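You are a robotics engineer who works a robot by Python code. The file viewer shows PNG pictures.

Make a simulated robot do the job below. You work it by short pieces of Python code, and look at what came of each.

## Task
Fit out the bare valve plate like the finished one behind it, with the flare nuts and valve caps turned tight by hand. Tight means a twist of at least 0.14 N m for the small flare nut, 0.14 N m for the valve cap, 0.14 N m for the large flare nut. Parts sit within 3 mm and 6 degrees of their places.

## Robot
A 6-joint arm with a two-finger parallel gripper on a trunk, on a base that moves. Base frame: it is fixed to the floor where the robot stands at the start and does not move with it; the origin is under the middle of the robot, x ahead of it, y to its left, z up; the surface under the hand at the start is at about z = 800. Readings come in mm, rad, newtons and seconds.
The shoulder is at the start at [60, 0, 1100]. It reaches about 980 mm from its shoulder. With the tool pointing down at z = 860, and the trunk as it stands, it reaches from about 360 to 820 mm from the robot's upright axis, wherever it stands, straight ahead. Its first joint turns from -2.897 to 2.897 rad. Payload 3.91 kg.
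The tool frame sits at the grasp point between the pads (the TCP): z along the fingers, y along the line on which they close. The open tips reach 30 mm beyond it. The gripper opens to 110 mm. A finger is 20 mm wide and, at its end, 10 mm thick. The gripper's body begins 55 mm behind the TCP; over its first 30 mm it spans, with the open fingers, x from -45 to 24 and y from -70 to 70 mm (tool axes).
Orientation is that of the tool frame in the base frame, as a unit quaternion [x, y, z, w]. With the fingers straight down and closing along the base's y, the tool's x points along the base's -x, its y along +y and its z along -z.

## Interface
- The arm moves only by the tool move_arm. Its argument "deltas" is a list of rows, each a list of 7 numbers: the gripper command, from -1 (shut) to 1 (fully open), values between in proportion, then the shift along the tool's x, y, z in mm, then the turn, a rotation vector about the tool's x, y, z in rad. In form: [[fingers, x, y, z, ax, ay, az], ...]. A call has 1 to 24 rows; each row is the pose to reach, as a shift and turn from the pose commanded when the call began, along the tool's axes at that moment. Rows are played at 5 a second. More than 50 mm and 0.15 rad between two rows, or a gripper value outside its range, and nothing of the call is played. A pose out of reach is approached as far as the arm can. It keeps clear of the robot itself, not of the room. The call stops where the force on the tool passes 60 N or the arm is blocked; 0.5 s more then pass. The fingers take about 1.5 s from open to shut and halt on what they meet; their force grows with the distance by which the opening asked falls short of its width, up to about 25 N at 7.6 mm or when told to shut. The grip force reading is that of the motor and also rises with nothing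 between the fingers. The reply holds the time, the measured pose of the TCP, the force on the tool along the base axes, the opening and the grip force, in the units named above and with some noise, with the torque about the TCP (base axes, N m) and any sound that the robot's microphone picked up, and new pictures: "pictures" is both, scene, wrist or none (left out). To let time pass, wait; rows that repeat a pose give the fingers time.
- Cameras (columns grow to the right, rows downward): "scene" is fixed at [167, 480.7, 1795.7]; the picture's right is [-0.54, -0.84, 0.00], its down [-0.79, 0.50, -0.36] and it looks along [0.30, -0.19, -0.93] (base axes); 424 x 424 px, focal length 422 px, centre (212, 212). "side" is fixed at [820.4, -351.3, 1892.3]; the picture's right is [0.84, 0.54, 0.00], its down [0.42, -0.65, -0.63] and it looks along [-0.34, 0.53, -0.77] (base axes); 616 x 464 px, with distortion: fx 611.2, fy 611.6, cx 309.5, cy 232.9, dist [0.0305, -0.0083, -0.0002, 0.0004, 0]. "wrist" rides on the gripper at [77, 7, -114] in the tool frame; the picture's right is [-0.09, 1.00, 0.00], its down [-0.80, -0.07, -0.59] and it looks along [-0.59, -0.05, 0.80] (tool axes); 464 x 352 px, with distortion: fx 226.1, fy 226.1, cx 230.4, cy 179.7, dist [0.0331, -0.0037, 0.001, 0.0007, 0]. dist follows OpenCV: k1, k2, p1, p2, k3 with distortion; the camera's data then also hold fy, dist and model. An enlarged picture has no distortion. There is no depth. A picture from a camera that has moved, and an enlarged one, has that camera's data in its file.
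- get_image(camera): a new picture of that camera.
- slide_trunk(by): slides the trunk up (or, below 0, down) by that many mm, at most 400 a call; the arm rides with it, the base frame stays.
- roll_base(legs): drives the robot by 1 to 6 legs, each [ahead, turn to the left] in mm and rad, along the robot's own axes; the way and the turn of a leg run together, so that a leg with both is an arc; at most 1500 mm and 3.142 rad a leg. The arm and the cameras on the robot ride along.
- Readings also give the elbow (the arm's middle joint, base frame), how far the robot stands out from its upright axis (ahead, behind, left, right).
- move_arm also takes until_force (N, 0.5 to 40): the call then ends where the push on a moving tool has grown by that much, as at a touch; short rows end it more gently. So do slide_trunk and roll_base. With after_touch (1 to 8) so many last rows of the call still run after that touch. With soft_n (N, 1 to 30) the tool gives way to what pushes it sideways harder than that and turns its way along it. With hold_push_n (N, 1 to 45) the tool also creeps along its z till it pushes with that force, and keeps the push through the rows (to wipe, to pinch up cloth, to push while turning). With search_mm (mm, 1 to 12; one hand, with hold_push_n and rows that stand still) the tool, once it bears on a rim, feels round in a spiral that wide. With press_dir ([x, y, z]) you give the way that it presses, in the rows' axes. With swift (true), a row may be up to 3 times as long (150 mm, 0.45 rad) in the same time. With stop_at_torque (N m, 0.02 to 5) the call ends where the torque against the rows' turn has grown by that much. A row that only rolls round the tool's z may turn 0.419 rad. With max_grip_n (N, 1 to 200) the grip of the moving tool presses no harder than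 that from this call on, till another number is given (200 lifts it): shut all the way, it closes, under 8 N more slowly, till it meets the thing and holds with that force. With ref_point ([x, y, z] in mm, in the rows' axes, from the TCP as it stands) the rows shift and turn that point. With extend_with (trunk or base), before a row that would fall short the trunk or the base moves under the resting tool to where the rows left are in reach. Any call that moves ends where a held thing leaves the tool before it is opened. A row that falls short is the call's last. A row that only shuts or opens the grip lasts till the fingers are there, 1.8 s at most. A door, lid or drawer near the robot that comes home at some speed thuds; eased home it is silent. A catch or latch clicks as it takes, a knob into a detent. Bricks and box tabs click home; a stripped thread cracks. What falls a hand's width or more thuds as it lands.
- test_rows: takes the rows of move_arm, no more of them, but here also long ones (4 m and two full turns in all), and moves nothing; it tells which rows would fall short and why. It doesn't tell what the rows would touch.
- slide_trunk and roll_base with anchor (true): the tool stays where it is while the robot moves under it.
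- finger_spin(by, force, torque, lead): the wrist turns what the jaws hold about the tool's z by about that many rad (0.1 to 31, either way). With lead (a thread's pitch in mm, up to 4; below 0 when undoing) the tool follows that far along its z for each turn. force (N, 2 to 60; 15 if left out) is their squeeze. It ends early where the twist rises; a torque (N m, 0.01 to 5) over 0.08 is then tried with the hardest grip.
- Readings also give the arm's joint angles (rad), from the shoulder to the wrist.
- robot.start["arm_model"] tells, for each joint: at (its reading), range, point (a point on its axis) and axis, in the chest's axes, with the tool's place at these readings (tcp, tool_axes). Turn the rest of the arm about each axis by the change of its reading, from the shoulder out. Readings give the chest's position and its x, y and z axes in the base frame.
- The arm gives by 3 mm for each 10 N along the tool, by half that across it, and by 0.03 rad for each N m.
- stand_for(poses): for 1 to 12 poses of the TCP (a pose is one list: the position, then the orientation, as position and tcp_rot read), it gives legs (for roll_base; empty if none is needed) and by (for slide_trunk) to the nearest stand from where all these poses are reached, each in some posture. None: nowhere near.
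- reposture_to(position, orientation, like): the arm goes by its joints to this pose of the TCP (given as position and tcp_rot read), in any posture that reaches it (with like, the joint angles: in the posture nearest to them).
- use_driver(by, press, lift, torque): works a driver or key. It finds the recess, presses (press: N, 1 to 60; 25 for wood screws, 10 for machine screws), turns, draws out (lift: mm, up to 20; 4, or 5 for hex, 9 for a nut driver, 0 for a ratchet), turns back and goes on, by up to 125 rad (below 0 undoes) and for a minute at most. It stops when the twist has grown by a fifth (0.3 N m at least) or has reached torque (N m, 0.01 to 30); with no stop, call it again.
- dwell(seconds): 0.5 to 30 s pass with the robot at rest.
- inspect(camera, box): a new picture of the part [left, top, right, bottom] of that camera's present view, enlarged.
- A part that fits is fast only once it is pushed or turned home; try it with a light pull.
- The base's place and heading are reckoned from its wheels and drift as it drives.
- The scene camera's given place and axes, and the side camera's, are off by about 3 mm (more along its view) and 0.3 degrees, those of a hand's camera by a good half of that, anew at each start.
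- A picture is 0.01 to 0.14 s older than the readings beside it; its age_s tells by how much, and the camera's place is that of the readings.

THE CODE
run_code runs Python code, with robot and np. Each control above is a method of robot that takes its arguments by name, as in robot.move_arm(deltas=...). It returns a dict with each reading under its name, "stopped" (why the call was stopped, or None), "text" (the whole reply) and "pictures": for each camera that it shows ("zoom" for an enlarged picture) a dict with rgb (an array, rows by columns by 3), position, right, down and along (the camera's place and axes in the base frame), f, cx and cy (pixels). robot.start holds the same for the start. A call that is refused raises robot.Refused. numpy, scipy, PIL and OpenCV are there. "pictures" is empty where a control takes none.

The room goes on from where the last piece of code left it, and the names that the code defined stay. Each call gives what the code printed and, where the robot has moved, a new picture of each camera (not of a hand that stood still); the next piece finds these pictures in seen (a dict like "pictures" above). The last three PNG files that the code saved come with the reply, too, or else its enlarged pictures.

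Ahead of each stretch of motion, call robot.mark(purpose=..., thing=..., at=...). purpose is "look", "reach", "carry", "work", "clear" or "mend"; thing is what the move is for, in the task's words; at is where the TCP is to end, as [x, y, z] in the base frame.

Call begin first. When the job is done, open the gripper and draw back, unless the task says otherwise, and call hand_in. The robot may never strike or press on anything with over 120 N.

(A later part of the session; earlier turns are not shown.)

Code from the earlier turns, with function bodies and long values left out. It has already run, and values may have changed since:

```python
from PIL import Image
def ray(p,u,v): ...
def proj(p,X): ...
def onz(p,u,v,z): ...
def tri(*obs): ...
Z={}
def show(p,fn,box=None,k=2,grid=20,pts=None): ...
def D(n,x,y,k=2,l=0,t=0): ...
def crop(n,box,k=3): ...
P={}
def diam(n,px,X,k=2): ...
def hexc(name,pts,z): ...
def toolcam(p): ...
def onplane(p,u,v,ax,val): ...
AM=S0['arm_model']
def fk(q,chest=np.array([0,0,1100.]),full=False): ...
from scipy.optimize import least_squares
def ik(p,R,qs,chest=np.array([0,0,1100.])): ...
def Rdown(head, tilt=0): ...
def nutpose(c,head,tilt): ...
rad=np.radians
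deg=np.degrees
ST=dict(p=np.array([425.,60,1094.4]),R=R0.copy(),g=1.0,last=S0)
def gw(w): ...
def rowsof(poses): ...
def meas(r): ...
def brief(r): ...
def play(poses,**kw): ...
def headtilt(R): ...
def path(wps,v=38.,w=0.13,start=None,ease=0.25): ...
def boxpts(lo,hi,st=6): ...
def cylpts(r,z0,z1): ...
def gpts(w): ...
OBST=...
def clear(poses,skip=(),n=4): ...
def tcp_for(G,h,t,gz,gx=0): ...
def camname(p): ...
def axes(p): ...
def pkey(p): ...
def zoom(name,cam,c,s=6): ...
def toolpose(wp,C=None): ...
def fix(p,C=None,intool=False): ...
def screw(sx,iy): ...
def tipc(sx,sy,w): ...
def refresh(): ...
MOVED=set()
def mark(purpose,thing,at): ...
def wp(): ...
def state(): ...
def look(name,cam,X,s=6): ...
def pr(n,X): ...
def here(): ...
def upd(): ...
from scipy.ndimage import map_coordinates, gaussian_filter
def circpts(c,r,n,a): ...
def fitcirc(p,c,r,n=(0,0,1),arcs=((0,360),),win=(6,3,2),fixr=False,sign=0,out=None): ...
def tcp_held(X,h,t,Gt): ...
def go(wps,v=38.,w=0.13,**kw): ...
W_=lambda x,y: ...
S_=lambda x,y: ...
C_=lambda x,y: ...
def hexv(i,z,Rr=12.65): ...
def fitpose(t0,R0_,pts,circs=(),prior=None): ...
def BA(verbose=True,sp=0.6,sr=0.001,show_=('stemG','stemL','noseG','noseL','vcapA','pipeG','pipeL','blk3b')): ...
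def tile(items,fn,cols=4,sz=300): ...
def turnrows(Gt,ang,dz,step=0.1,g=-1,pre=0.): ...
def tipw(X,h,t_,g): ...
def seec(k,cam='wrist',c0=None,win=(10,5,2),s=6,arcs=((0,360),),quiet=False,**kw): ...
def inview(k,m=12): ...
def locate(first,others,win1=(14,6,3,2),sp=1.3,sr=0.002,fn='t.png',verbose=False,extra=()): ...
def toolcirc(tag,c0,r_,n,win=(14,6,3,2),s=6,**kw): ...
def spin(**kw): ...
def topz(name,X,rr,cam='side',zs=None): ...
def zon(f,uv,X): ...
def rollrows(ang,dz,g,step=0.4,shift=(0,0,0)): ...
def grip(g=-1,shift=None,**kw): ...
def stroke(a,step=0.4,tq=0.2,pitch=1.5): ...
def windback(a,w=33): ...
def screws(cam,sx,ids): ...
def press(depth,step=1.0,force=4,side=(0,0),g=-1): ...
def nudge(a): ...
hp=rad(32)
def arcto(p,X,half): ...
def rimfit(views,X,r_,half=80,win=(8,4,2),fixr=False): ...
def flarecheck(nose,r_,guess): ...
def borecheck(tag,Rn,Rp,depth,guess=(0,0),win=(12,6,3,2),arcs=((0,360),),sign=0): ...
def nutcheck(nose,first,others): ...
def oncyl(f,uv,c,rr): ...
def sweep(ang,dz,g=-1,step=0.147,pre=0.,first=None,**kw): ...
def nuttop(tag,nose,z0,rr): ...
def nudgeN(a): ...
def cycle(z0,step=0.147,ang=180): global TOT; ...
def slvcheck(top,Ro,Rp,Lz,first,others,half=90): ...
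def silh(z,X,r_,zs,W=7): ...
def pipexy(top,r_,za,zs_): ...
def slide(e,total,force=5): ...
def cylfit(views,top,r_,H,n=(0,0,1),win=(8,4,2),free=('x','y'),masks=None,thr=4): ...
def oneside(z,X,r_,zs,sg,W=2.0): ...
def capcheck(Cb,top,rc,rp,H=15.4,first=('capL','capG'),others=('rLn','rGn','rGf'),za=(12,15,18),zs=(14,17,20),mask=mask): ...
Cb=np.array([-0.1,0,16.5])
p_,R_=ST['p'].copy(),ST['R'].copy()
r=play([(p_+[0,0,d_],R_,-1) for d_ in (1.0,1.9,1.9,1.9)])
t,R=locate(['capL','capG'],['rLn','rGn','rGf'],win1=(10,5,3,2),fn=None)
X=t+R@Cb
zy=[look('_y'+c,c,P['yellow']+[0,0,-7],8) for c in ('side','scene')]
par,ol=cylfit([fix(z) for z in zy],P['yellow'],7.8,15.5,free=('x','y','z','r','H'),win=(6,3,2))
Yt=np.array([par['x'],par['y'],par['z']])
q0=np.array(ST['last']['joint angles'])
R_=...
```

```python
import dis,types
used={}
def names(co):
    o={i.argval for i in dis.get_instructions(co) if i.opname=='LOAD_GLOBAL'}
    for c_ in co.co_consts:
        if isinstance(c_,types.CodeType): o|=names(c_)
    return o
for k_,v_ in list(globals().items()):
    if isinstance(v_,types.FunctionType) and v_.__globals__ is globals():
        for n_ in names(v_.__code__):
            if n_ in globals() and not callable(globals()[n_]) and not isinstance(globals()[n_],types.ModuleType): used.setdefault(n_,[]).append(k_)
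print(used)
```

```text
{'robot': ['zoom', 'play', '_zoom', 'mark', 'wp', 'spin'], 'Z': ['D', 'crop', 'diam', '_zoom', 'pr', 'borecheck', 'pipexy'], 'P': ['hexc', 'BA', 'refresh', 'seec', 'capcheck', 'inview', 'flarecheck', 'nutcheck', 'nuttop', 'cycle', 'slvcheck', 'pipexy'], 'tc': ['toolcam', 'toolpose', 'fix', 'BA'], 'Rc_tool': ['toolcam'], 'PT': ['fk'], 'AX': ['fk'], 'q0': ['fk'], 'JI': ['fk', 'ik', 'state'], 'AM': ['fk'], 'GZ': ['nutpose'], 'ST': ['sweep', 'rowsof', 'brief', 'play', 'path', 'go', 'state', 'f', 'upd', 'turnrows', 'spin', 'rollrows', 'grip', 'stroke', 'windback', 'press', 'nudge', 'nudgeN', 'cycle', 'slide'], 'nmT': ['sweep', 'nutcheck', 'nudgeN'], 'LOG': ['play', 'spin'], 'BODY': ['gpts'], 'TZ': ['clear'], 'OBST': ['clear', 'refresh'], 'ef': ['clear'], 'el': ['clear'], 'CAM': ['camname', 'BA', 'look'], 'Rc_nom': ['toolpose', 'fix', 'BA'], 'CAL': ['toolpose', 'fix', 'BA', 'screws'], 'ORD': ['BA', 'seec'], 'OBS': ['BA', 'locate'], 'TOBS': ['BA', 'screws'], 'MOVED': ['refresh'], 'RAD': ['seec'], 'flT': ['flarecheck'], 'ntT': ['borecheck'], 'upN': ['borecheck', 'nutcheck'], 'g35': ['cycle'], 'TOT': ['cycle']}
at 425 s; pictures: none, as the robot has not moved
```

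```python
qn=q0.copy(); q0=np.array(AM['at']); print(fk(qn)[0],ST['last']['position'])
for h in (45,51):
  for tl in (20,23,26,29,32,36,42):
    R_=Rdown(rad(h),rad(-tl)); p=Yt-R_@np.array([-1.2,0,20])
    q,e=ik(p,R_,np.array([-0.89,1.5,0,0.6,0,0.6,0]))
    pp_=P['topL']+[0,0,4]-R_@np.array([-1.2,0,20]); q2,e2=ik(pp_,R_,np.array([-0.92,0.4,0,2.2,0,0.1,0]))
    print(h,tl,np.round(q,2).tolist(),round(e,1),'|',np.round(q2,2).tolist(),round(e2,1),clear([(pp_,R_,gw(36))],skip=('pipeL2',),n=3))
```

```text
[419.8  358.93 980.82] [420.3, 358.0, 980.0]
45 20 [-0.91, 1.51, 0.0, 0.33, -0.05, 0.96, 0.14] 0.0 | [-0.94, 0.48, 0.0, 1.98, -0.16, 0.34, 0.3] 0.0 [('fing:slvL2', 15.1), ('fing:pipeG2', 43.4), ('fing:slvG2', 47.6)]
45 23 [-0.91, 1.41, 0.0, 0.55, -0.07, 0.79, 0.16] 0.0 | [-0.95, 0.46, 0.0, 2.02, -0.24, 0.27, 0.38] 0.0 [('fing:slvL2', 14.7), ('fing:pipeG2', 42.7), ('fing:slvG2', 47.9)]
45 26 [-0.91, 1.36, 0.0, 0.67, -0.09, 0.66, 0.18] 0.0 | [-0.95, 0.45, 0.0, 2.06, -0.38, 0.2, 0.53] 0.0 [('fing:slvL2', 14.3), ('fing:pipeG2', 42.1), ('fing:slvG2', 48.2)]
45 29 [-0.91, 1.32, 0.0, 0.77, -0.12, 0.55, 0.21] 0.0 | [-0.96, 0.45, 0.0, 2.09, -0.68, 0.13, 0.82] 0.0 [('fing:slvL2', 14.0), ('fing:pipeG2', 41.5), ('fing:slvG2', 48.6)]
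45 32 [-0.91, 1.29, 0.0, 0.85, -0.16, 0.45, 0.25] 0.0 | [-0.96, 0.44, 0.0, 2.12, -1.34, 0.09, 1.49] 0.0 [('fing:slvL2', 13.7), ('fing:pipeG2', 41.0), ('fing:slvG2', 48.8)]
45 36 [-0.92, 1.26, 0.0, 0.94, -0.24, 0.32, 0.34] 0.0 | [-0.97, 0.44, 0.0, 2.17, 0.88, -0.14, -0.72] 0.0 [('fing:slvL2', 13.3), ('fing:pipeG2', 40.3), ('fing:slvG2', 49.0)]
45 42 [-0.92, 1.24, 0.0, 1.04, -0.6, 0.16, 0.7] 0.0 | [-0.97, 0.45, 0.0, 2.23, 0.46, -0.29, -0.3] 0.0 [('fing:slvL2', 13.0), ('fing:pipeG2', 39.1), ('body:pipeG2', 44.5)]
51 20 [-0.9, 1.5, 0.0, 0.34, -0.0, 0.95, 0.01] 0.0 | [-0.93, 0.47, 0.0, 1.98, -0.04, 0.33, 0.07] 0.0 [('fing:slvL2', 15.1), ('fing:pipeG2', 43.7), ('fing:slvG2', 48.9)]
51 23 [-0.9, 1.41, 0.0, 0.56, -0.0, 0.78, 0.01] 0.0 | [-0.93, 0.46, 0.0, 2.02, -0.06, 0.26, 0.09] 0.0 [('fing:slvL2', 14.7), ('fing:pipeG2', 43.0), ('fing:slvG2', 49.2)]
51 26 [-0.9, 1.35, 0.0, 0.68, -0.01, 0.65, 0.01] 0.0 | [-0.93, 0.45, 0.0, 2.06, -0.1, 0.18, 0.13] 0.0 [('fing:slvL2', 14.3), ('fing:pipeG2', 42.2), ('fing:slvG2', 49.6)]
51 29 [-0.9, 1.32, 0.0, 0.78, -0.01, 0.54, 0.01] 0.0 | [-0.93, 0.45, 0.0, 2.09, -0.2, 0.1, 0.24] 0.0 [('fing:slvL2', 14.0), ('fing:pipeG2', 41.6), ('fing:slvG2', 49.8)]
51 32 [-0.9, 1.29, 0.0, 0.86, -0.01, 0.44, 0.01] 0.0 | [-0.93, 0.44, 0.0, 2.13, -1.03, 0.03, 1.07] 0.0 [('fing:slvL2', 13.7), ('fing:pipeG2', 40.8), ('fing:slvG2', 50.0)]
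51 36 [-0.9, 1.26, 0.0, 0.94, -0.01, 0.31, 0.02] 0.0 | [-0.93, 0.44, 0.0, 2.17, 0.25, -0.1, -0.21] 0.0 [('fing:slvL2', 13.4), ('fing:pipeG2', 39.7), ('body:pipeG2', 46.8)]
51 42 [-0.9, 1.24, 0.0, 1.05, -0.04, 0.12, 0.05] 0.0 | [-0.93, 0.44, 0.0, 2.23, 0.11, -0.27, -0.07] 0.0 [('fing:slvL2', 13.0), ('fing:pipeG2', 37.9), ('body:pipeG2', 40.8)]
at 425 s; pictures: none, as the robot has not moved
```

```python
hy,ty=rad(51.5),rad(-23)
Ry=Rdown(hy,ty)
# cap top in the tool frame: lowest fingertip corner about 1.3 mm over the table
Cy=np.array([-0.8,0,19.0]); Tg=Yt-Ry@Cy
print('grasp tcp',Tg,'corner z',(Tg+Ry@np.array([10,0,30]))[2],'cap bottom in tool',Ry.T@(Yt-[0,0,15.4]-Tg))
p0=ST['p'].copy()
wps=[(p0+[0,0,26],hp,0,gw(40)),(p0+[10,14,46],hp+rad(1.5),rad(-2),gw(40)),(np.array([485,490,1008]),rad(42),rad(-12),gw(38)),(np.array([560,622,925]),rad(50),rad(-21.5),gw(36)),(Tg+[-2,-2.5,50],hy,ty,gw(36)),(Tg+[0,0,22],hy,ty,gw(36))]
ps=path(wps,start=(p0,hp,0,gw(40)))
print(len(ps),clear(ps,skip=('yellow',),n=8)); q=qn.copy()
def armclear(q):
    p,Rt,pts=fk(q,full=True); pts=np.array(pts); seg=np.vstack([np.linspace(pts[i],pts[i+1],15) for i in range(1,len(pts)-1)])
    return round(min(np.hypot(np.maximum(np.hypot(seg[:,0]-c[0],seg[:,1]-c[1])-r_,0),np.maximum(seg[:,2]-c[2],0)).min() for c,r_ in OBST.values()),0)
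for p,R_,g in ps:
    q,e=ik(p,R_,q); print(np.round(p,1),np.round(q,2).tolist(),clear([(p,R_,g)],n=2),armclear(q))
print(robot.test_rows(deltas=rowsof(ps))['text'])
```

```text
grasp tcp [583.2  654.4  832.68] corner z 801.1530544812396 cap bottom in tool [ 5.22 -0.   33.18]
14 [('fing:pipeG2', 7.8), ('fing:table', 23.2), ('fing:slvG2', 27.6), ('fing:pipeL2', 43.4), ('fing:slvL2', 51.1), ('body:wall', 55.6), ('body:f_yel', 67.8), ('fing:wall', 68.1)]
[420.1 358.7 994.1] [-0.78, 0.49, 0.0, 1.87, 0.0, 0.78, 0.22] [('fing:pipeG2', 7.8), ('fing:slvG2', 27.6)] 164.0
[ 423.1  362.6 1018.6] [-0.79, 0.46, 0.0, 1.84, -0.0, 0.83, 0.22] [('fing:pipeG2', 24.6), ('fing:slvG2', 52.0)] 189.0
[ 440.4  391.4 1026.2] [-0.8, 0.49, 0.0, 1.77, -0.02, 0.82, 0.2] [('fing:pipeG2', 34.9), ('fing:pipeL2', 48.5)] 197.0
[ 455.5  424.6 1021.8] [-0.83, 0.55, 0.0, 1.68, -0.03, 0.79, 0.19] [('fing:pipeL2', 43.4), ('fing:pipeG2', 57.0)] 197.0
[ 469.9  457.9 1015.5] [-0.85, 0.61, 0.0, 1.59, -0.04, 0.77, 0.18] [('fing:pipeL2', 60.8), ('fing:slvL2', 66.6)] 195.0
[ 485.2  490.4 1007.9] [-0.87, 0.68, 0.0, 1.5, -0.04, 0.76, 0.16] [('fing:slvL2', 89.0), ('fing:pipeL2', 90.1)] 192.0
[501.5 521.4 996.7] [-0.88, 0.76, 0.0, 1.39, -0.04, 0.74, 0.13] [('fing:f_yel', 107.4), ('body:pipeL2', 114.1)] 191.0
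[517.4 550.7 981.2] [-0.88, 0.84, 0.0, 1.29, -0.04, 0.73, 0.11] [('fing:f_yel', 93.4), ('body:pipeL2', 101.8)] 191.0
[533.2 578.3 962.7] [-0.89, 0.93, 0.0, 1.17, -0.03, 0.72, 0.08] [('fing:f_yel', 86.7), ('body:f_yel', 87.0)] 188.0
[548.7 604.2 941.7] [-0.89, 1.03, 0.0, 1.04, -0.02, 0.72, 0.05] [('body:f_yel', 72.9), ('fing:f_yel', 89.2)] 167.0
[564.2 628.3 918.7] [-0.9, 1.14, 0.0, 0.88, -0.01, 0.75, 0.02] [('body:f_yel', 67.8), ('body:wall', 74.1)] 150.0
[578.9 648.8 892.3] [-0.9, 1.27, 0.0, 0.68, 0.0, 0.79, -0.0] [('fing:yellow', 47.0), ('body:wall', 59.6)] 137.0
[582.7 653.8 867.5] [-0.9, 1.34, 0.0, 0.59, 0.0, 0.8, -0.0] [('fing:yellow', 22.9), ('fing:table', 36.0)] 130.0
[583.2 654.4 854.7] [-0.9, 1.37, 0.0, 0.57, 0.0, 0.8, -0.0] [('fing:yellow', 13.0), ('fing:table', 23.2)] 128.0
every row is in reach
at 425 s; pictures: scene, wrist, side
```

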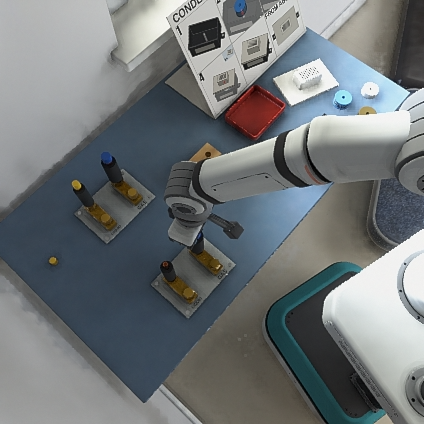

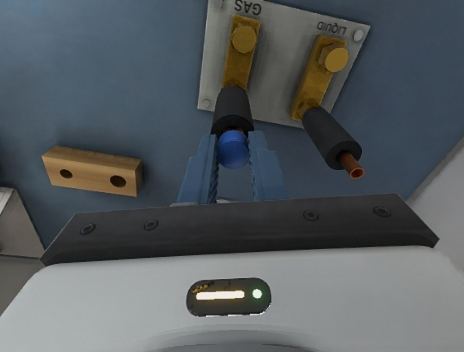

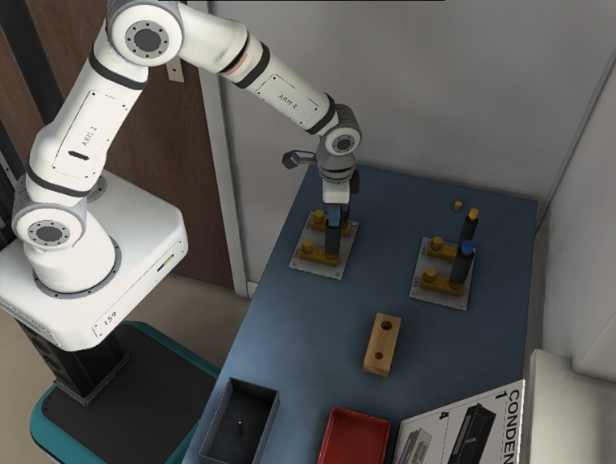

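```python
mark('clear','blue end cap',p0+[0,0,40])
grip(gw(40))
mark('reach','yellow end cap',Tg)
go(wps)
t,R=upd()
a=look('fa','wrist',Yt+[0,0,-7],5); s=look('fs','side',Yt+[0,0,10],6)
par,ol=cylfit([fix(a)],Yt,7.72,15.3,free=('x','y','z'),win=(20,10,4,2))
print(t,headtilt(R),'cap in tool',R.T@(np.array([par['x'],par['y'],par['z']])-t))
Image.fromarray(np.hstack([show(a,None,[82,26,382,326],2,0,pts=ol[0]),show(s,None,[158,82,458,382],2,0)])).save('t2.png')
```

```text
t 425.7 stop None pos [421.  357.  981.4] d [ 0.89 -1.69  0.22] drot [-0.0019, -0.0006, 0.0008] F [-0.4, 0.1, 0.3] M [-0.01, -0.01, 0.03] w 40.0 0.1
    {'mean force': [0.28, 0.37, -0.06], "joints allow a turn about the tool's z of": [2.793, -3.142], 'heard': 'pop'}
t 428.9 stop None pos [582.2 654.3 856. ] d [-1.   -0.1   1.32] drot [-0.0011, 0.0074, 0.003] F [0.0, 0.5, -0.9] M [0.02, -0.04, -0.03] w 36.0 0.1
    {"joints allow a turn about the tool's z of": [2.967, -2.967]}
{'x': 588.72, 'y': 660.48, 'z': 815.64, 'r': 7.72, 'H': 15.3, 'a': 0.0, 'b': 0.0} err 0.18 108
[583.53 652.8  855.89] (np.float64(0.8996374974867254), np.float64(-0.39516744378182955)) cap in tool [ 6.96  0.5  40.71]
at 429 s; pictures: scene, wrist, side, t2.png
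```

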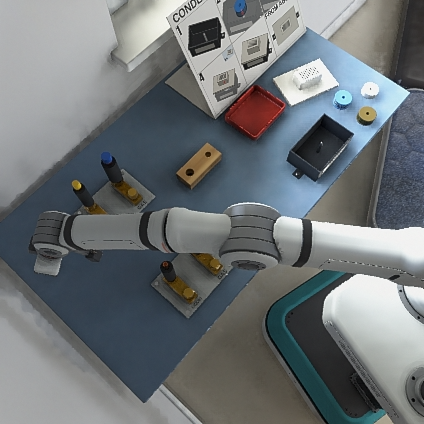

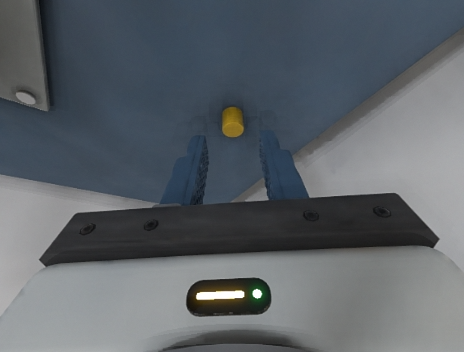

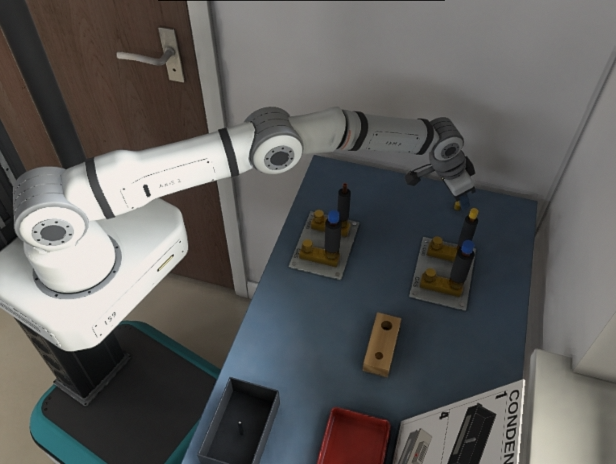

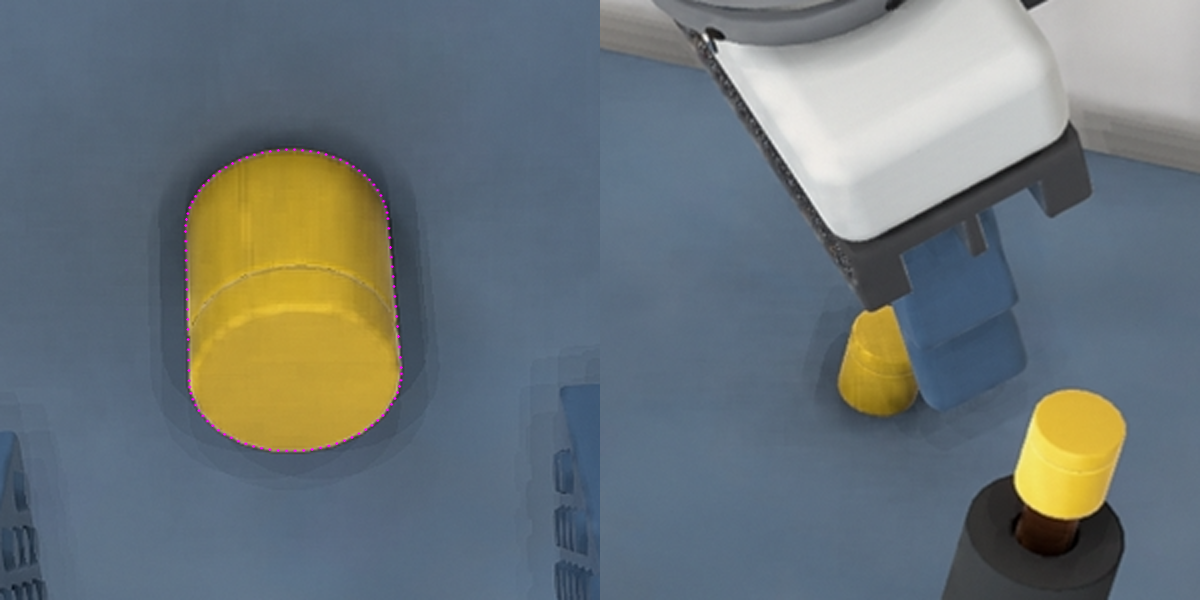

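```python
Xb=P['topG']+[-0.2,0.15,4]
zb=[look('_b'+c,c,Xb+[0,0,-10],10) for c in ('side','scene')]
zf=[look('_fb'+c,c,P['f_blue']+[0,0,-10],10) for c in ('side','scene')]
parb,olb=cylfit([fix(zb[0])],Xb,10.92,15.4,free=('x','z'),win=(8,4,2))
zz,it=topz('blue on pipe',Xb,10.6)
zz,it2=topz('model blue',P['f_blue'],10.6)
ims=[]
for z_,o_ in ((zb[0],olb[0]),(zb[1],None),(zf[0],None)):
    h_,w_=z_['rgb'].shape[:2]; ims.append(show(z_,None,[w_//2-150,h_//2-150,w_//2+150,h_//2+150],1.4,0,pts=o_))
Image.fromarray(np.hstack(ims)).save('t2.png')
```

```text
{'x': 420.82, 'y': 358.05, 'z': 963.5, 'r': 10.92, 'H': 15.4, 'a': 0.0, 'b': 0.0} err 0.18 108
blue on pipe z 963.91 side miss [-0.2  -0.11] r 10.85 0.23
model blue z 965.04 side miss [0.29 0.05] r 10.73 0.35
at 429 s; pictures: t2.png
```

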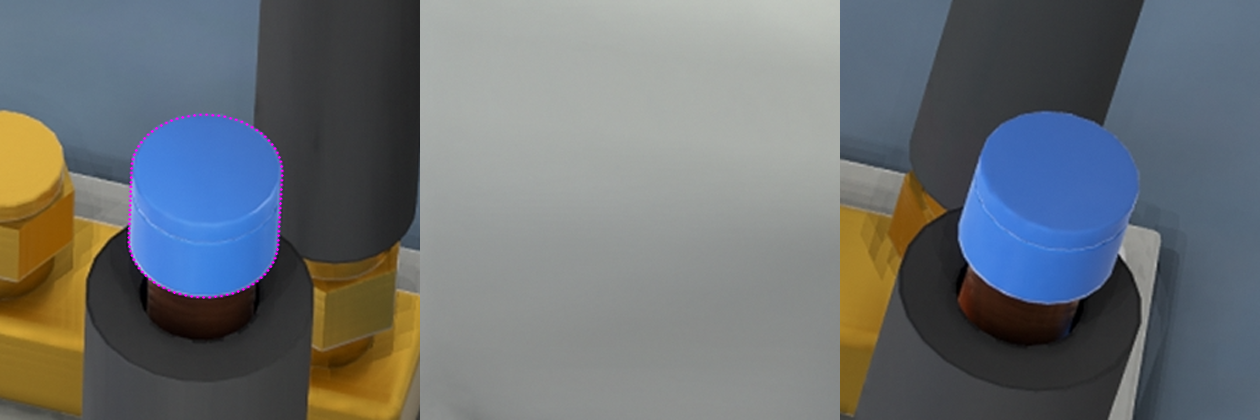

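```python
d=np.array([0.1,1.2,-22.9])
p_,R_=ST['p'].copy(),ST['R'].copy()
r=play([(p_+d*[a_,a_,b_],R_,gw(w_)) for a_,b_,w_ in ((0.5,0.25,32),(1,0.62,28),(1,0.9,26),(1,1,26))],until_force=5)
if not r['stopped']:
    grip(-1)
    mark('carry','yellow end cap',P['topL']+[0,0,3.5]-Ry@Cy)
    p_=ST['p'].copy()
    play([(p_+[-0.1*z,-0.12*z,z],R_,-1) for z in (2,8,16,22)])
    t,R=upd()
    a=look('fa','wrist',t+R@np.array([2,0,26]),4); s=look('fs','side',t+R@np.array([2,0,26]))
    Image.fromarray(np.hstack([show(a,None,[82,26,382,326],2,0),show(s,None,[208,132,408,332],3,0)])).save('t2.png')
```

```text
t 430.4 stop None pos [582.6 656.2 832.4] d [-0.7   0.6   0.62] drot [-0.0035, -0.0003, -0.0003] F [0.6, 0.6, -0.5] M [-0.01, 0.03, 0.03] w 25.7 0.1
    {"joints allow a turn about the tool's z of": [2.967, -2.967]}
t 431.0 stop None pos [582.7 655.5 831.9] d [-0.6  -0.1   0.12] drot [-0.0017, 0.0006, 0.0] F [-0.1, -0.4, 0.5] M [0.0, -0.03, 0.01] w 14.8 24.9
    {'mean force': [-0.22, 0.12, -0.23], "joints allow a turn about the tool's z of": [2.967, -2.967]}
t 432.2 stop None pos [581.4 653.2 855.7] d [0.3  0.24 1.92] drot [-0.0029, 0.0022, 0.002] F [-0.9, -0.1, 0.2] M [0.01, 0.01, 0.01] w 14.8 24.4
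    {"joints allow a turn about the tool's z of": [2.967, -2.967]}
at 432 s; pictures: scene, wrist, side, t2.png
```

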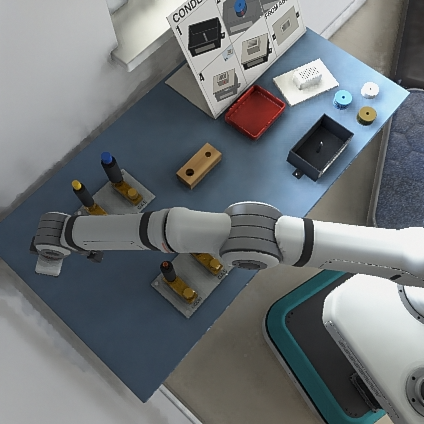

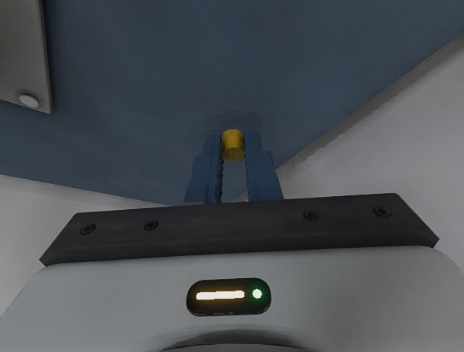

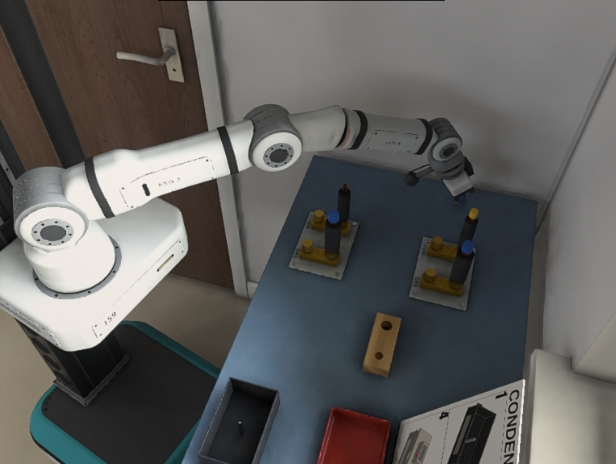

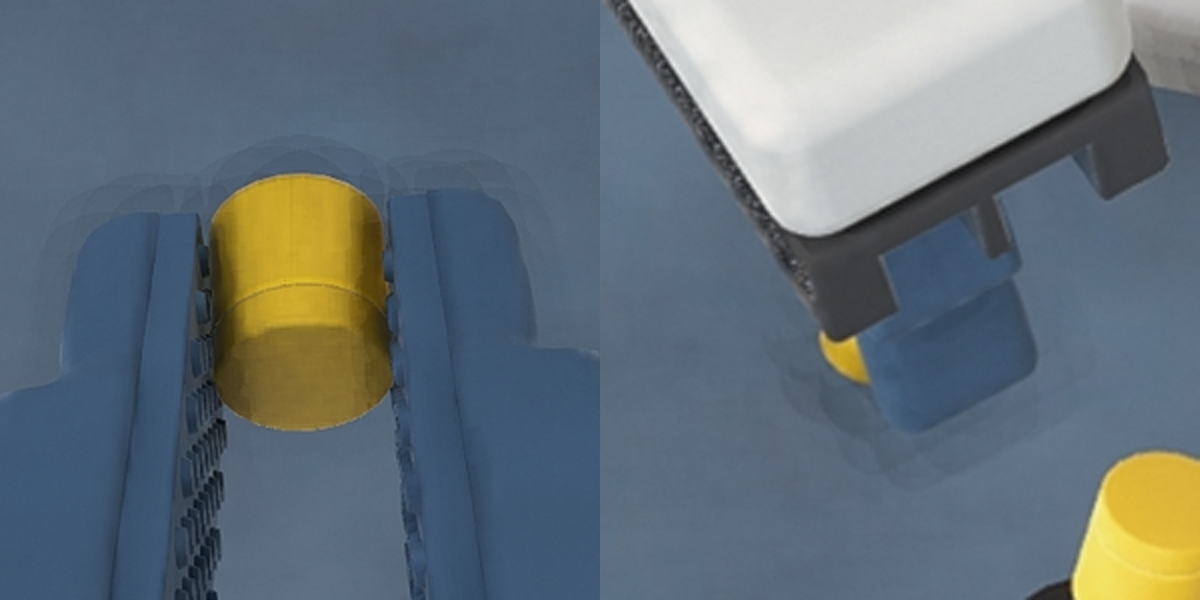

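```python
nY=Ry.T@np.array([0,0,1.])
masky=np.r_[np.abs(np.linspace(-1,1,40))<0.9,np.zeros(14,bool),np.abs(np.linspace(-1,1,40))<0.8,np.zeros(14,bool)]
ft=fix(a,intool=True)
par,ol=cylfit([ft],Cy,7.72,15.3,n=nY,free=('x','y','z'),masks=[masky],win=(12,6,3,2))
par2,ol2=cylfit([ft],[par['x'],par['y'],par['z']],7.72,15.3,n=nY,free=('x','y','z','a','b'),masks=[masky],win=(4,2))
show(a,'t2.png',[132,76,332,276],4,0,pts=ol2[0])
Cy1=np.array([par['x'],par['y'],par['z']])
L=P['topL'].copy()
Gt=L+[0,0,15.3+7]-Ry@Cy1-[0.6,0,1.3]; print(Gt)
p0=ST['p'].copy(); u=np.array([np.cos(hy),np.sin(hy),0])
wps=[(p0-u*14+[0,0,40],hy,ty,-1),(np.array([510,572,985]),hy,ty,-1),(Gt+u*62+[0,0,20],hy,ty,-1),(Gt+u*10+[0,0,14],hy,ty,-1),(Gt,hy,ty,-1)]
ps=path(wps,v=32); q=np.array(ST['last']['joint angles'])
print(len(ps),clear([(p,R_,gw(16)) for p,R_,g in ps],skip=('yellow',),n=8))
for p,R_,g in ps:
    q,e=ik(p,R_,q); print(np.round(p,1),np.round(q,2).tolist(),clear([(p,R_,gw(16))],n=2),armclear(q))
print(robot.test_rows(deltas=rowsof(ps))['text'])
```

```text
{'x': -0.7, 'y': -0.06, 'z': 18.8, 'r': 7.72, 'H': 15.3, 'a': 0.0, 'b': 0.0} err 0.27 68
{'x': 0.13, 'y': 0.14, 'z': 18.36, 'r': 7.72, 'H': 15.3, 'a': 4.46, 'b': -1.21} err 0.19 68
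[390.67 437.79 998.72]
14 [('fing:pipeL2', 8.0), ('fing:slvL2', 29.7), ('fing:table', 32.6), ('fing:pipeG2', 57.8), ('body:wall', 58.0), ('fing:slvG2', 63.2), ('body:f_yel', 69.2), ('body:pipeG2', 75.4)]
[579.5 650.8 864.1] [-0.9, 1.32, 0.0, 0.65, 0.0, 0.77, -0.0] [('fing:yellow', 17.4), ('fing:table', 32.6)] 129.0
[575.2 645.4 884.3] [-0.9, 1.26, 0.0, 0.73, 0.0, 0.75, -0.0] [('fing:yellow', 38.5), ('fing:table', 52.7)] 135.0
[565.8 634.1 910.9] [-0.9, 1.16, 0.0, 0.86, 0.0, 0.72, -0.0] [('fing:yellow', 68.3), ('body:f_yel', 69.6)] 147.0
[553.3 619.9 934.8] [-0.9, 1.06, 0.0, 1.0, 0.0, 0.68, -0.0] [('body:f_yel', 73.4), ('body:wall', 80.5)] 163.0
[538.8 603.7 956.1] [-0.9, 0.97, 0.0, 1.12, -0.0, 0.65, 0.0] [('body:f_yel', 86.5), ('body:pipeL2', 91.8)] 182.0
[522.5 585.7 974.5] [-0.9, 0.88, 0.0, 1.25, -0.0, 0.61, 0.01] [('body:pipeL2', 94.4), ('body:f_yel', 104.5)] 191.0
[504.4 565.9 988.9] [-0.91, 0.79, 0.0, 1.37, -0.0, 0.57, 0.01] [('body:pipeL2', 94.3), ('body:slvL2', 113.9)] 185.0
[ 485.   545.7 1000.8] [-0.91, 0.71, 0.0, 1.49, -0.01, 0.54, 0.02] [('body:pipeL2', 99.7), ('body:pipeG2', 120.7)] 182.0
[ 464.8  525.  1010.5] [-0.92, 0.64, 0.0, 1.6, -0.01, 0.5, 0.03] [('fing:pipeL2', 101.8), ('fing:slvL2', 103.7)] 181.0
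[ 444.4  503.3 1017. ] [-0.92, 0.57, 0.0, 1.71, -0.02, 0.46, 0.04] [('fing:pipeL2', 78.1), ('fing:slvL2', 81.2)] 181.0
[ 424.4  480.5 1018.6] [-0.93, 0.51, 0.0, 1.82, -0.03, 0.42, 0.05] [('fing:pipeL2', 51.5), ('fing:slvL2', 60.9)] 182.0
[ 405.6  456.7 1015.9] [-0.93, 0.45, 0.0, 1.92, -0.03, 0.37, 0.05] [('fing:pipeL2', 27.9), ('fing:slvL2', 47.2)] 182.0
[ 393.8  441.7 1008.1] [-0.93, 0.43, 0.0, 1.99, -0.04, 0.32, 0.06] [('fing:pipeL2', 16.1), ('fing:slvL2', 39.1)] 179.0
[390.7 437.8 998.7] [-0.93, 0.43, 0.0, 2.01, -0.04, 0.29, 0.06] [('fing:pipeL2', 8.0), ('fing:slvL2', 29.7)] 170.0
every row is in reach
at 432 s; pictures: scene, wrist, side, t2.png
```

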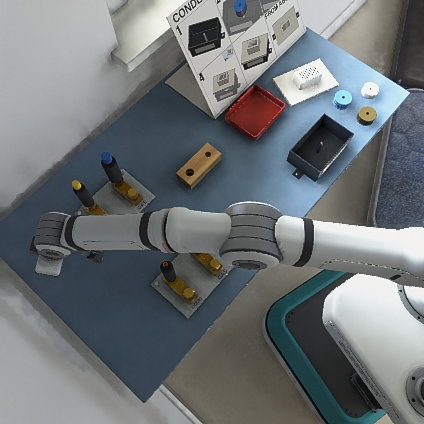

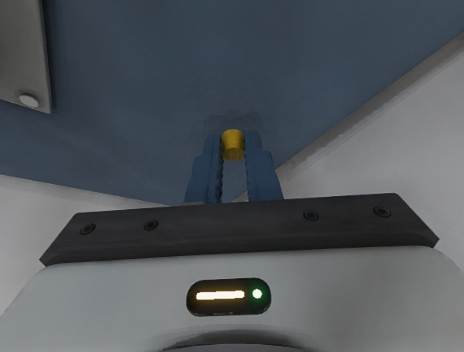

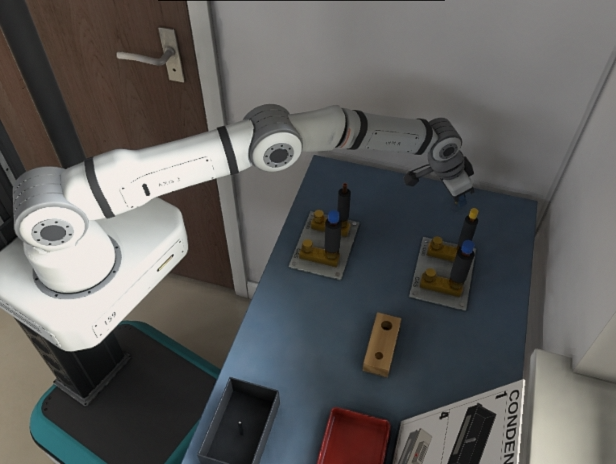

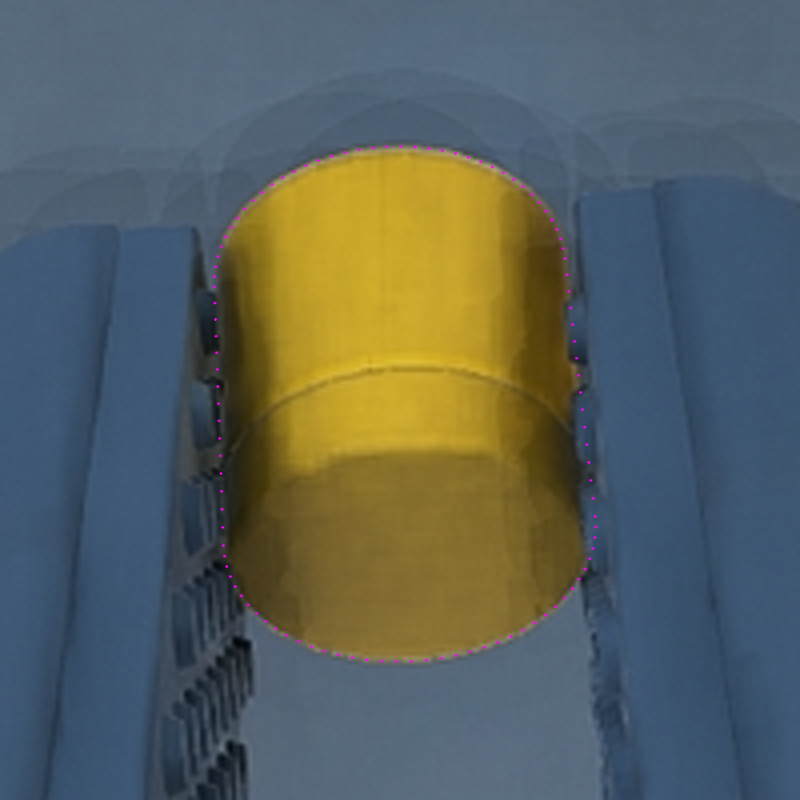

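```python
go(wps,v=32)
t,R=locate(['capL','capG'],['rLn','rGn','rLf'],win1=(12,6,3,2),fn='t.png')
X=t+R@Cy1; print('cap top via tool - pipe top',X-P['topL'],deg(np.array(headtilt(R))),R@nY)
a=look('fa','wrist',X+[0,0,-18],5); s=look('fs','side',X+[0,0,-18],8)
Image.fromarray(np.hstack([show(a,None,[82,26,382,326],2,0),show(s,None,[158,82,458,382],2,0)])).save('t2.png')
```

```text
t 435.4 stop None pos [ 390.2  437.  1000. ] d [-0.47 -0.79  1.28] drot [-0.0017, 0.0006, 0.0] F [-0.3, -0.4, 0.0] M [-0.01, -0.04, -0.02] w 14.8 24.9
    {"joints allow a turn about the tool's z of": [2.967, -2.967]}
rLf wrist [ 6.78 -4.36] 13.51 0.3 REJECTED
cap top via tool - pipe top [-0.06 -1.67 23.23] [ 51.47 -22.91] [ 0. -0.  1.]
at 435 s; pictures: scene, wrist, side, t.png, t2.png
```

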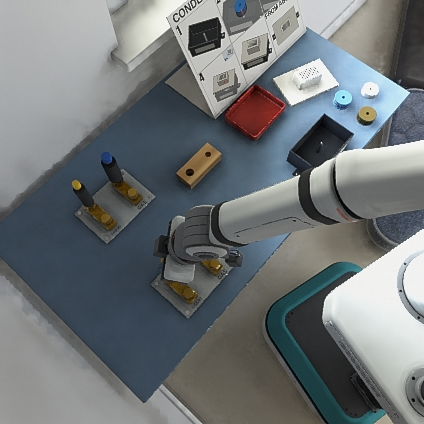

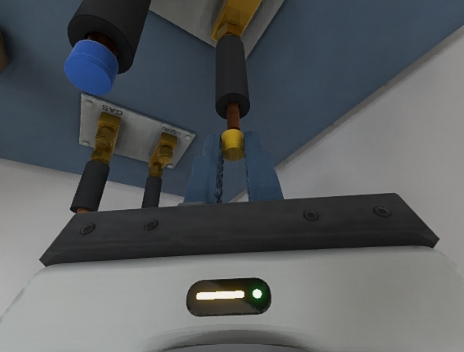

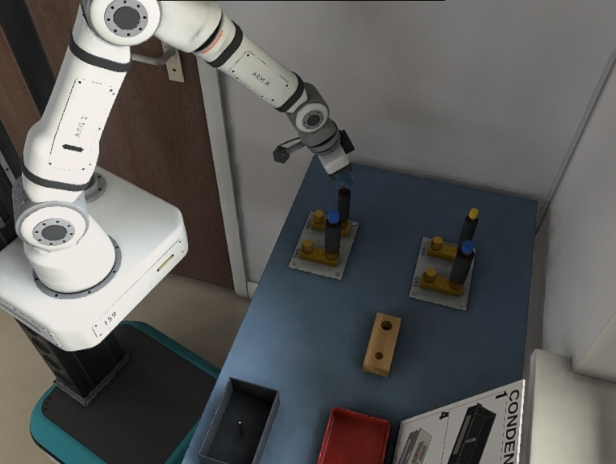

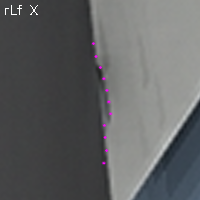

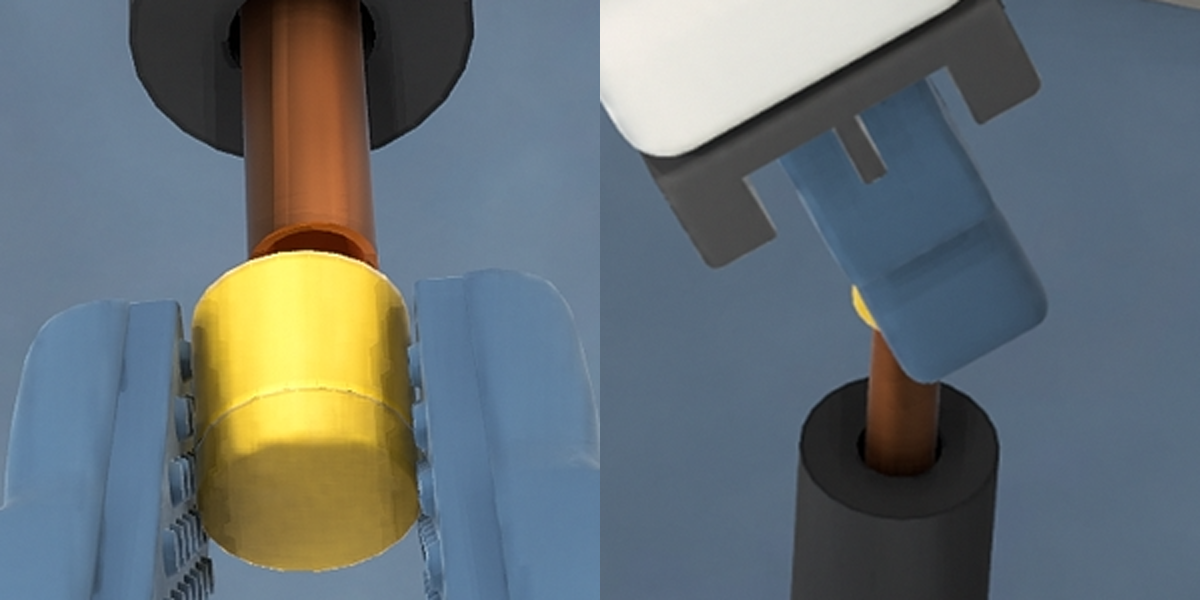

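```python
def ycheck():
    t,R=locate(['f_capL','f_capG'],['f_rLn','f_rGn'],win1=(10,5,3,2),fn=None)
    X=t+R@Cy1; print('cap top via tool - pipe top',X-P['topL'],deg(np.array(headtilt(R))))
    a=look('fa','wrist',X+[0,0,-18],5); s=look('fs','side',X+[0,0,-18],8); fa_,fs_=fix(a),fix(s)
    pp=pipexy('topL',4.73,[5,9,13,17],[14,17,20]); print('pipe',pp)
    par,ol=cylfit([fa_],X,7.72,15.3,free=('x','y'),masks=[masky],win=(8,4,2)); aa=np.linspace(0,6.28,40)
    print('cap - pipe',np.array([par['x'],par['y']])-P['topL'][:2]-pp)
    Image.fromarray(np.hstack([show(a,None,[82,26,382,326],2,0,pts=ol[0]+list(proj(fa_,circpts(P['topL']+np.r_[pp,0],4.73,(0,0,1),aa)[0]))),show(s,None,[233,157,383,307],4,0,pts=list(proj(fs_,circpts(X-[0,0,15.3],7.72,(0,0,1),aa)[0]))+list(proj(fs_,circpts(P['topL']+np.r_[pp,-18],4.73,(0,0,1),aa)[0])))])).save('t2.png')
    im=s['rgb'].astype(float); v=X-fs_['position']; v[2]=0; v/=np.linalg.norm(v); sv=np.array([-v[1],v[0],0]); ss=np.arange(-2,2.01,0.2)
    for zz in (12,14,15):
        Q=proj(fs_,X-[0,0,zz]+np.outer(7.72+ss,sv)); V=np.stack([map_coordinates(im[...,c],[Q[:,1],Q[:,0]],order=1) for c in range(3)],-1); print(zz,V[:,0].astype(int).tolist())
    print(sv,'via tool along it',(X-P['topL'])@sv)
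    return X,pp,par
X,pp,par=ycheck()
par2,ol2=cylfit([fix(Z['fa'],intool=True)],Cy1,7.72,15.3,n=nY,free=('x','y','z'),masks=[masky],win=(4,2))
par2,ol2=cylfit([fix(Z['fa'],intool=True)],Cy1,7.72,15.3,n=nY,free=('x','y','z','a','b'),masks=[masky],win=(4,2))
```

```text
f_capL wrist [1.17 0.96] 10.45 0.31 
f_capG wrist [0.82 0.75] 10.45 0.46 
cap top via tool - pipe top [-0.16 -2.1  22.64] [ 51.47 -22.87]
  miss -0.07 dr -0.02
  miss 0.09 dr 0.08
pipe [-0.03 -0.14]
{'x': 396.02, 'y': 441.85, 'z': 983.32, 'r': 7.72, 'H': 15.3, 'a': 0.0, 'b': 0.0} err 0.27 68
cap - pipe [-0.24 -2.  ]
12 [66, 66, 68, 70, 72, 73, 72, 73, 76, 79, 85, 91, 92, 88, 84, 85, 86, 86, 86, 86, 85]
14 [73, 73, 74, 75, 78, 81, 85, 86, 86, 86, 86, 86, 86, 86, 86, 86, 86, 86, 86, 86, 86]
15 [95, 123, 160, 198, 178, 138, 100, 86, 86, 86, 85, 85, 86, 86, 86, 85, 85, 85, 85, 85, 84]
[-0.88 -0.47  0.  ] via tool along it 1.1296624532434658
{'x': -0.72, 'y': -0.02, 'z': 18.99, 'r': 7.72, 'H': 15.3, 'a': 0.0, 'b': 0.0} err 0.25 68
{'x': -0.17, 'y': 0.08, 'z': 18.66, 'r': 7.72, 'H': 15.3, 'a': 2.94, 'b': -0.54} err 0.18 68
at 435 s; pictures: t2.png
```

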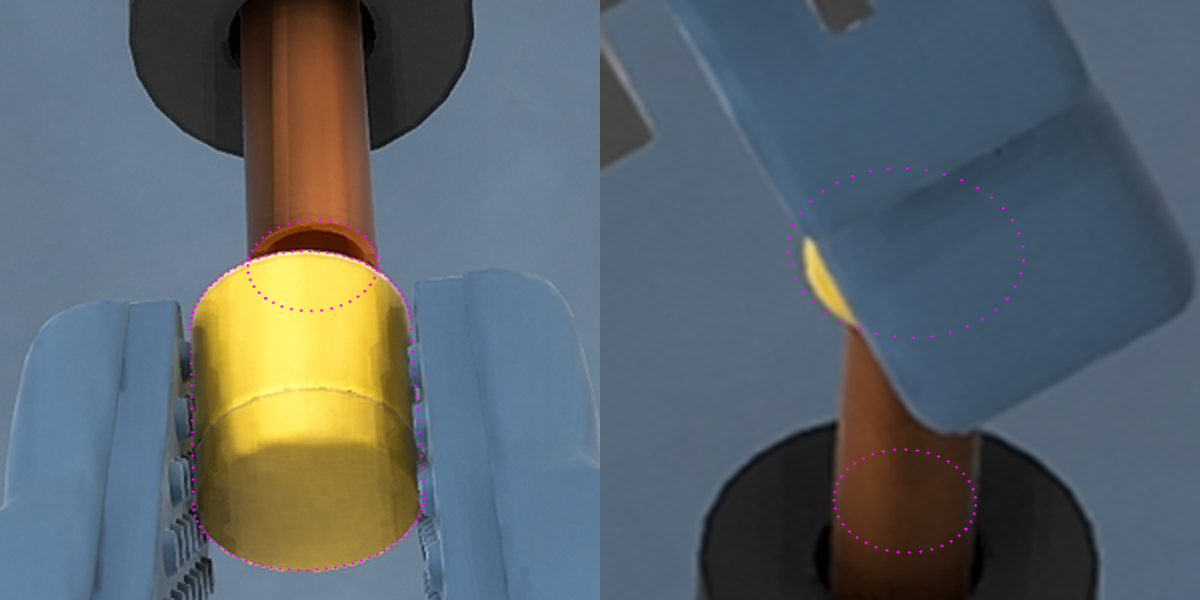

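```python
def yrel(X,pp,arc=(200,250),usetop=True):
    a,s=Z['fa'],Z['fs']; fa_,fs_=fix(a),fix(s); Lp=P['topL']+np.r_[pp,0]; rows=[];rhs=[]
    # cap's lower rim, where it shows beside the finger in the side picture
    im=gaussian_filter(s['rgb'].astype(float),(0.7,0.7,0)); Xb=X-[0,0,15.3]; E=[]
    for an in np.arange(170,300,3.):
        dv=np.array([np.cos(rad(an)),np.sin(rad(an)),0]); ss=np.arange(2.5,-2.5,-0.02); Q=proj(fs_,Xb+np.outer(7.72+ss,dv))
        V=map_coordinates(im[...,1]-im[...,2],[Q[:,1],Q[:,0]],order=1)
        if V.max()>55:
            j=np.argmax(V>(V.max()+V[0])/2); E.append((an,ss[j]))
    E=np.array(E); print(np.round(E,2).tolist())
    o=[]; c,rr,e=fitcirc(fa_,Lp,4.73,arcs=arcto(a,Lp,55),win=(3,2),fixr=True,out=o); print('pipe top in wrist',c-Lp,e)
    return E,c-Lp,o
E,dp,o=yrel(X,pp)
vs=X-fix(Z['fs'])['position']; vs/=np.linalg.norm(vs); va=P['topL']-fix(Z['fa'])['position']; va/=np.linalg.norm(va); print(vs,va)
def ysolve(E,dp,X):
    def res(x):
        hs=x[:2]-vs[:2]*x[2]/vs[2]; ha=-(x[:2]-va[:2]*x[2]/va[2])
        return np.r_[(np.cos(rad(E[:,0]))*hs[0]+np.sin(rad(E[:,0]))*hs[1]-E[:,1])/np.sqrt(len(E))*2,(ha-dp[:2])]
    sol=least_squares(res,[0,0,0]); print('shift',sol.x,np.round(sol.fun,2)); return sol.x
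sh=ysolve(E,dp,X); print('cap top - pipe top',X+sh-P['topL']-np.r_[pp,0])
show(Z['fa'],'t2.png',[182,96,292,206],6,0,pts=o);
```

```text
[[209.0, -0.94], [212.0, -0.96], [215.0, -0.98], [218.0, -1.0], [221.0, -1.0], [224.0, -0.98], [227.0, -0.94], [230.0, -0.92], [233.0, -0.88], [236.0, -0.86], [239.0, -0.84], [242.0, -0.76], [245.0, -0.72], [248.0, -0.66], [251.0, -0.6], [254.0, -0.54], [257.0, -0.44], [260.0, -0.34], [263.0, -0.26], [266.0, -0.14]]
pipe top in wrist [0.15 0.16 0.  ] 0.27
[-0.33  0.62 -0.71] [ 0.47  0.56 -0.68]
shift [ 0.75  1.12 -1.29] [-0.11 -0.08 -0.06 -0.03 -0.01  0.    0.01  0.02  0.03  0.05  0.07  0.06  0.07  0.07  0.07  0.08  0.06  0.05  0.05  0.02 -0.01 -0.23]
cap top - pipe top [ 0.62 -0.83 21.35]
at 435 s; pictures: t2.png
```

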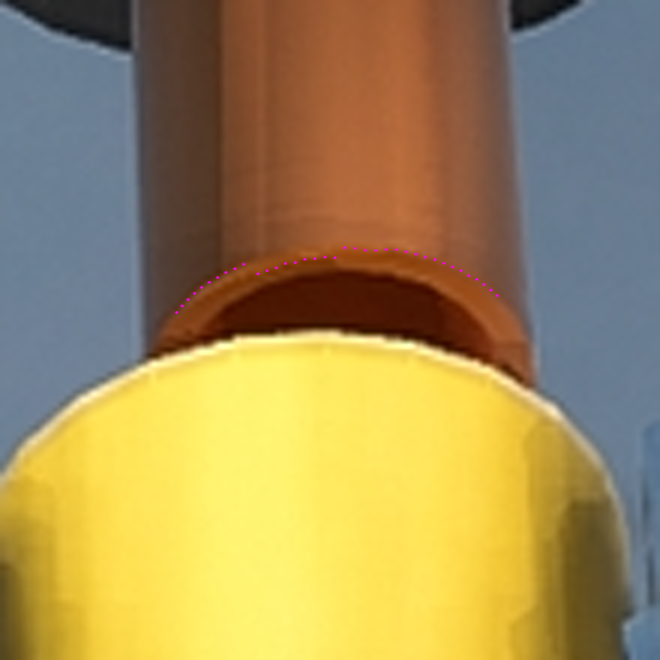

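```python
p_,R_=ST['p'].copy(),ST['R'].copy()
play([(p_+[-0.55*a_,0.9*a_,-d_],R_,-1) for a_,d_ in ((0.7,1.5),(1,3.2),(1,4))],until_force=4)
X,pp,par=ycheck()
```

```text
t 436.3 stop None pos [390.6 438.3 994.4] d [ 0.48 -0.39 -0.32] drot [-0.0044, 0.0015, -0.0001] F [-0.7, 0.4, 0.3] M [-0.03, 0.01, -0.01] w 14.8 25.1
    {"joints allow a turn about the tool's z of": [2.967, -2.967]}
f_capL wrist [-0.04  1.17] 10.44 0.27 
f_capG wrist [0.07 1.27] 10.42 0.4 
cap top via tool - pipe top [-0.9  -0.52 18.53] [ 51.5 -22.8]
  miss 0.17 dr -0.0
  miss 0.09 dr 0.09
pipe [-0.15  0.09]
{'x': 395.29, 'y': 443.41, 'z': 979.21, 'r': 7.72, 'H': 15.3, 'a': 0.0, 'b': 0.0} err 0.24 68
cap - pipe [-0.85 -0.68]
12 [66, 68, 68, 69, 69, 71, 72, 73, 73, 73, 73, 73, 74, 78, 83, 87, 88, 87, 87, 86, 86]
14 [71, 74, 75, 77, 77, 77, 78, 79, 83, 85, 86, 86, 87, 88, 88, 88, 88, 87, 86, 87, 87]
15 [81, 85, 90, 95, 118, 142, 145, 111, 89, 86, 87, 88, 87, 88, 87, 87, 87, 85, 85, 86, 86]
[-0.88 -0.47  0.  ] via tool along it 1.0424439977554685
at 436 s; pictures: scene, wrist, side, t2.png
```

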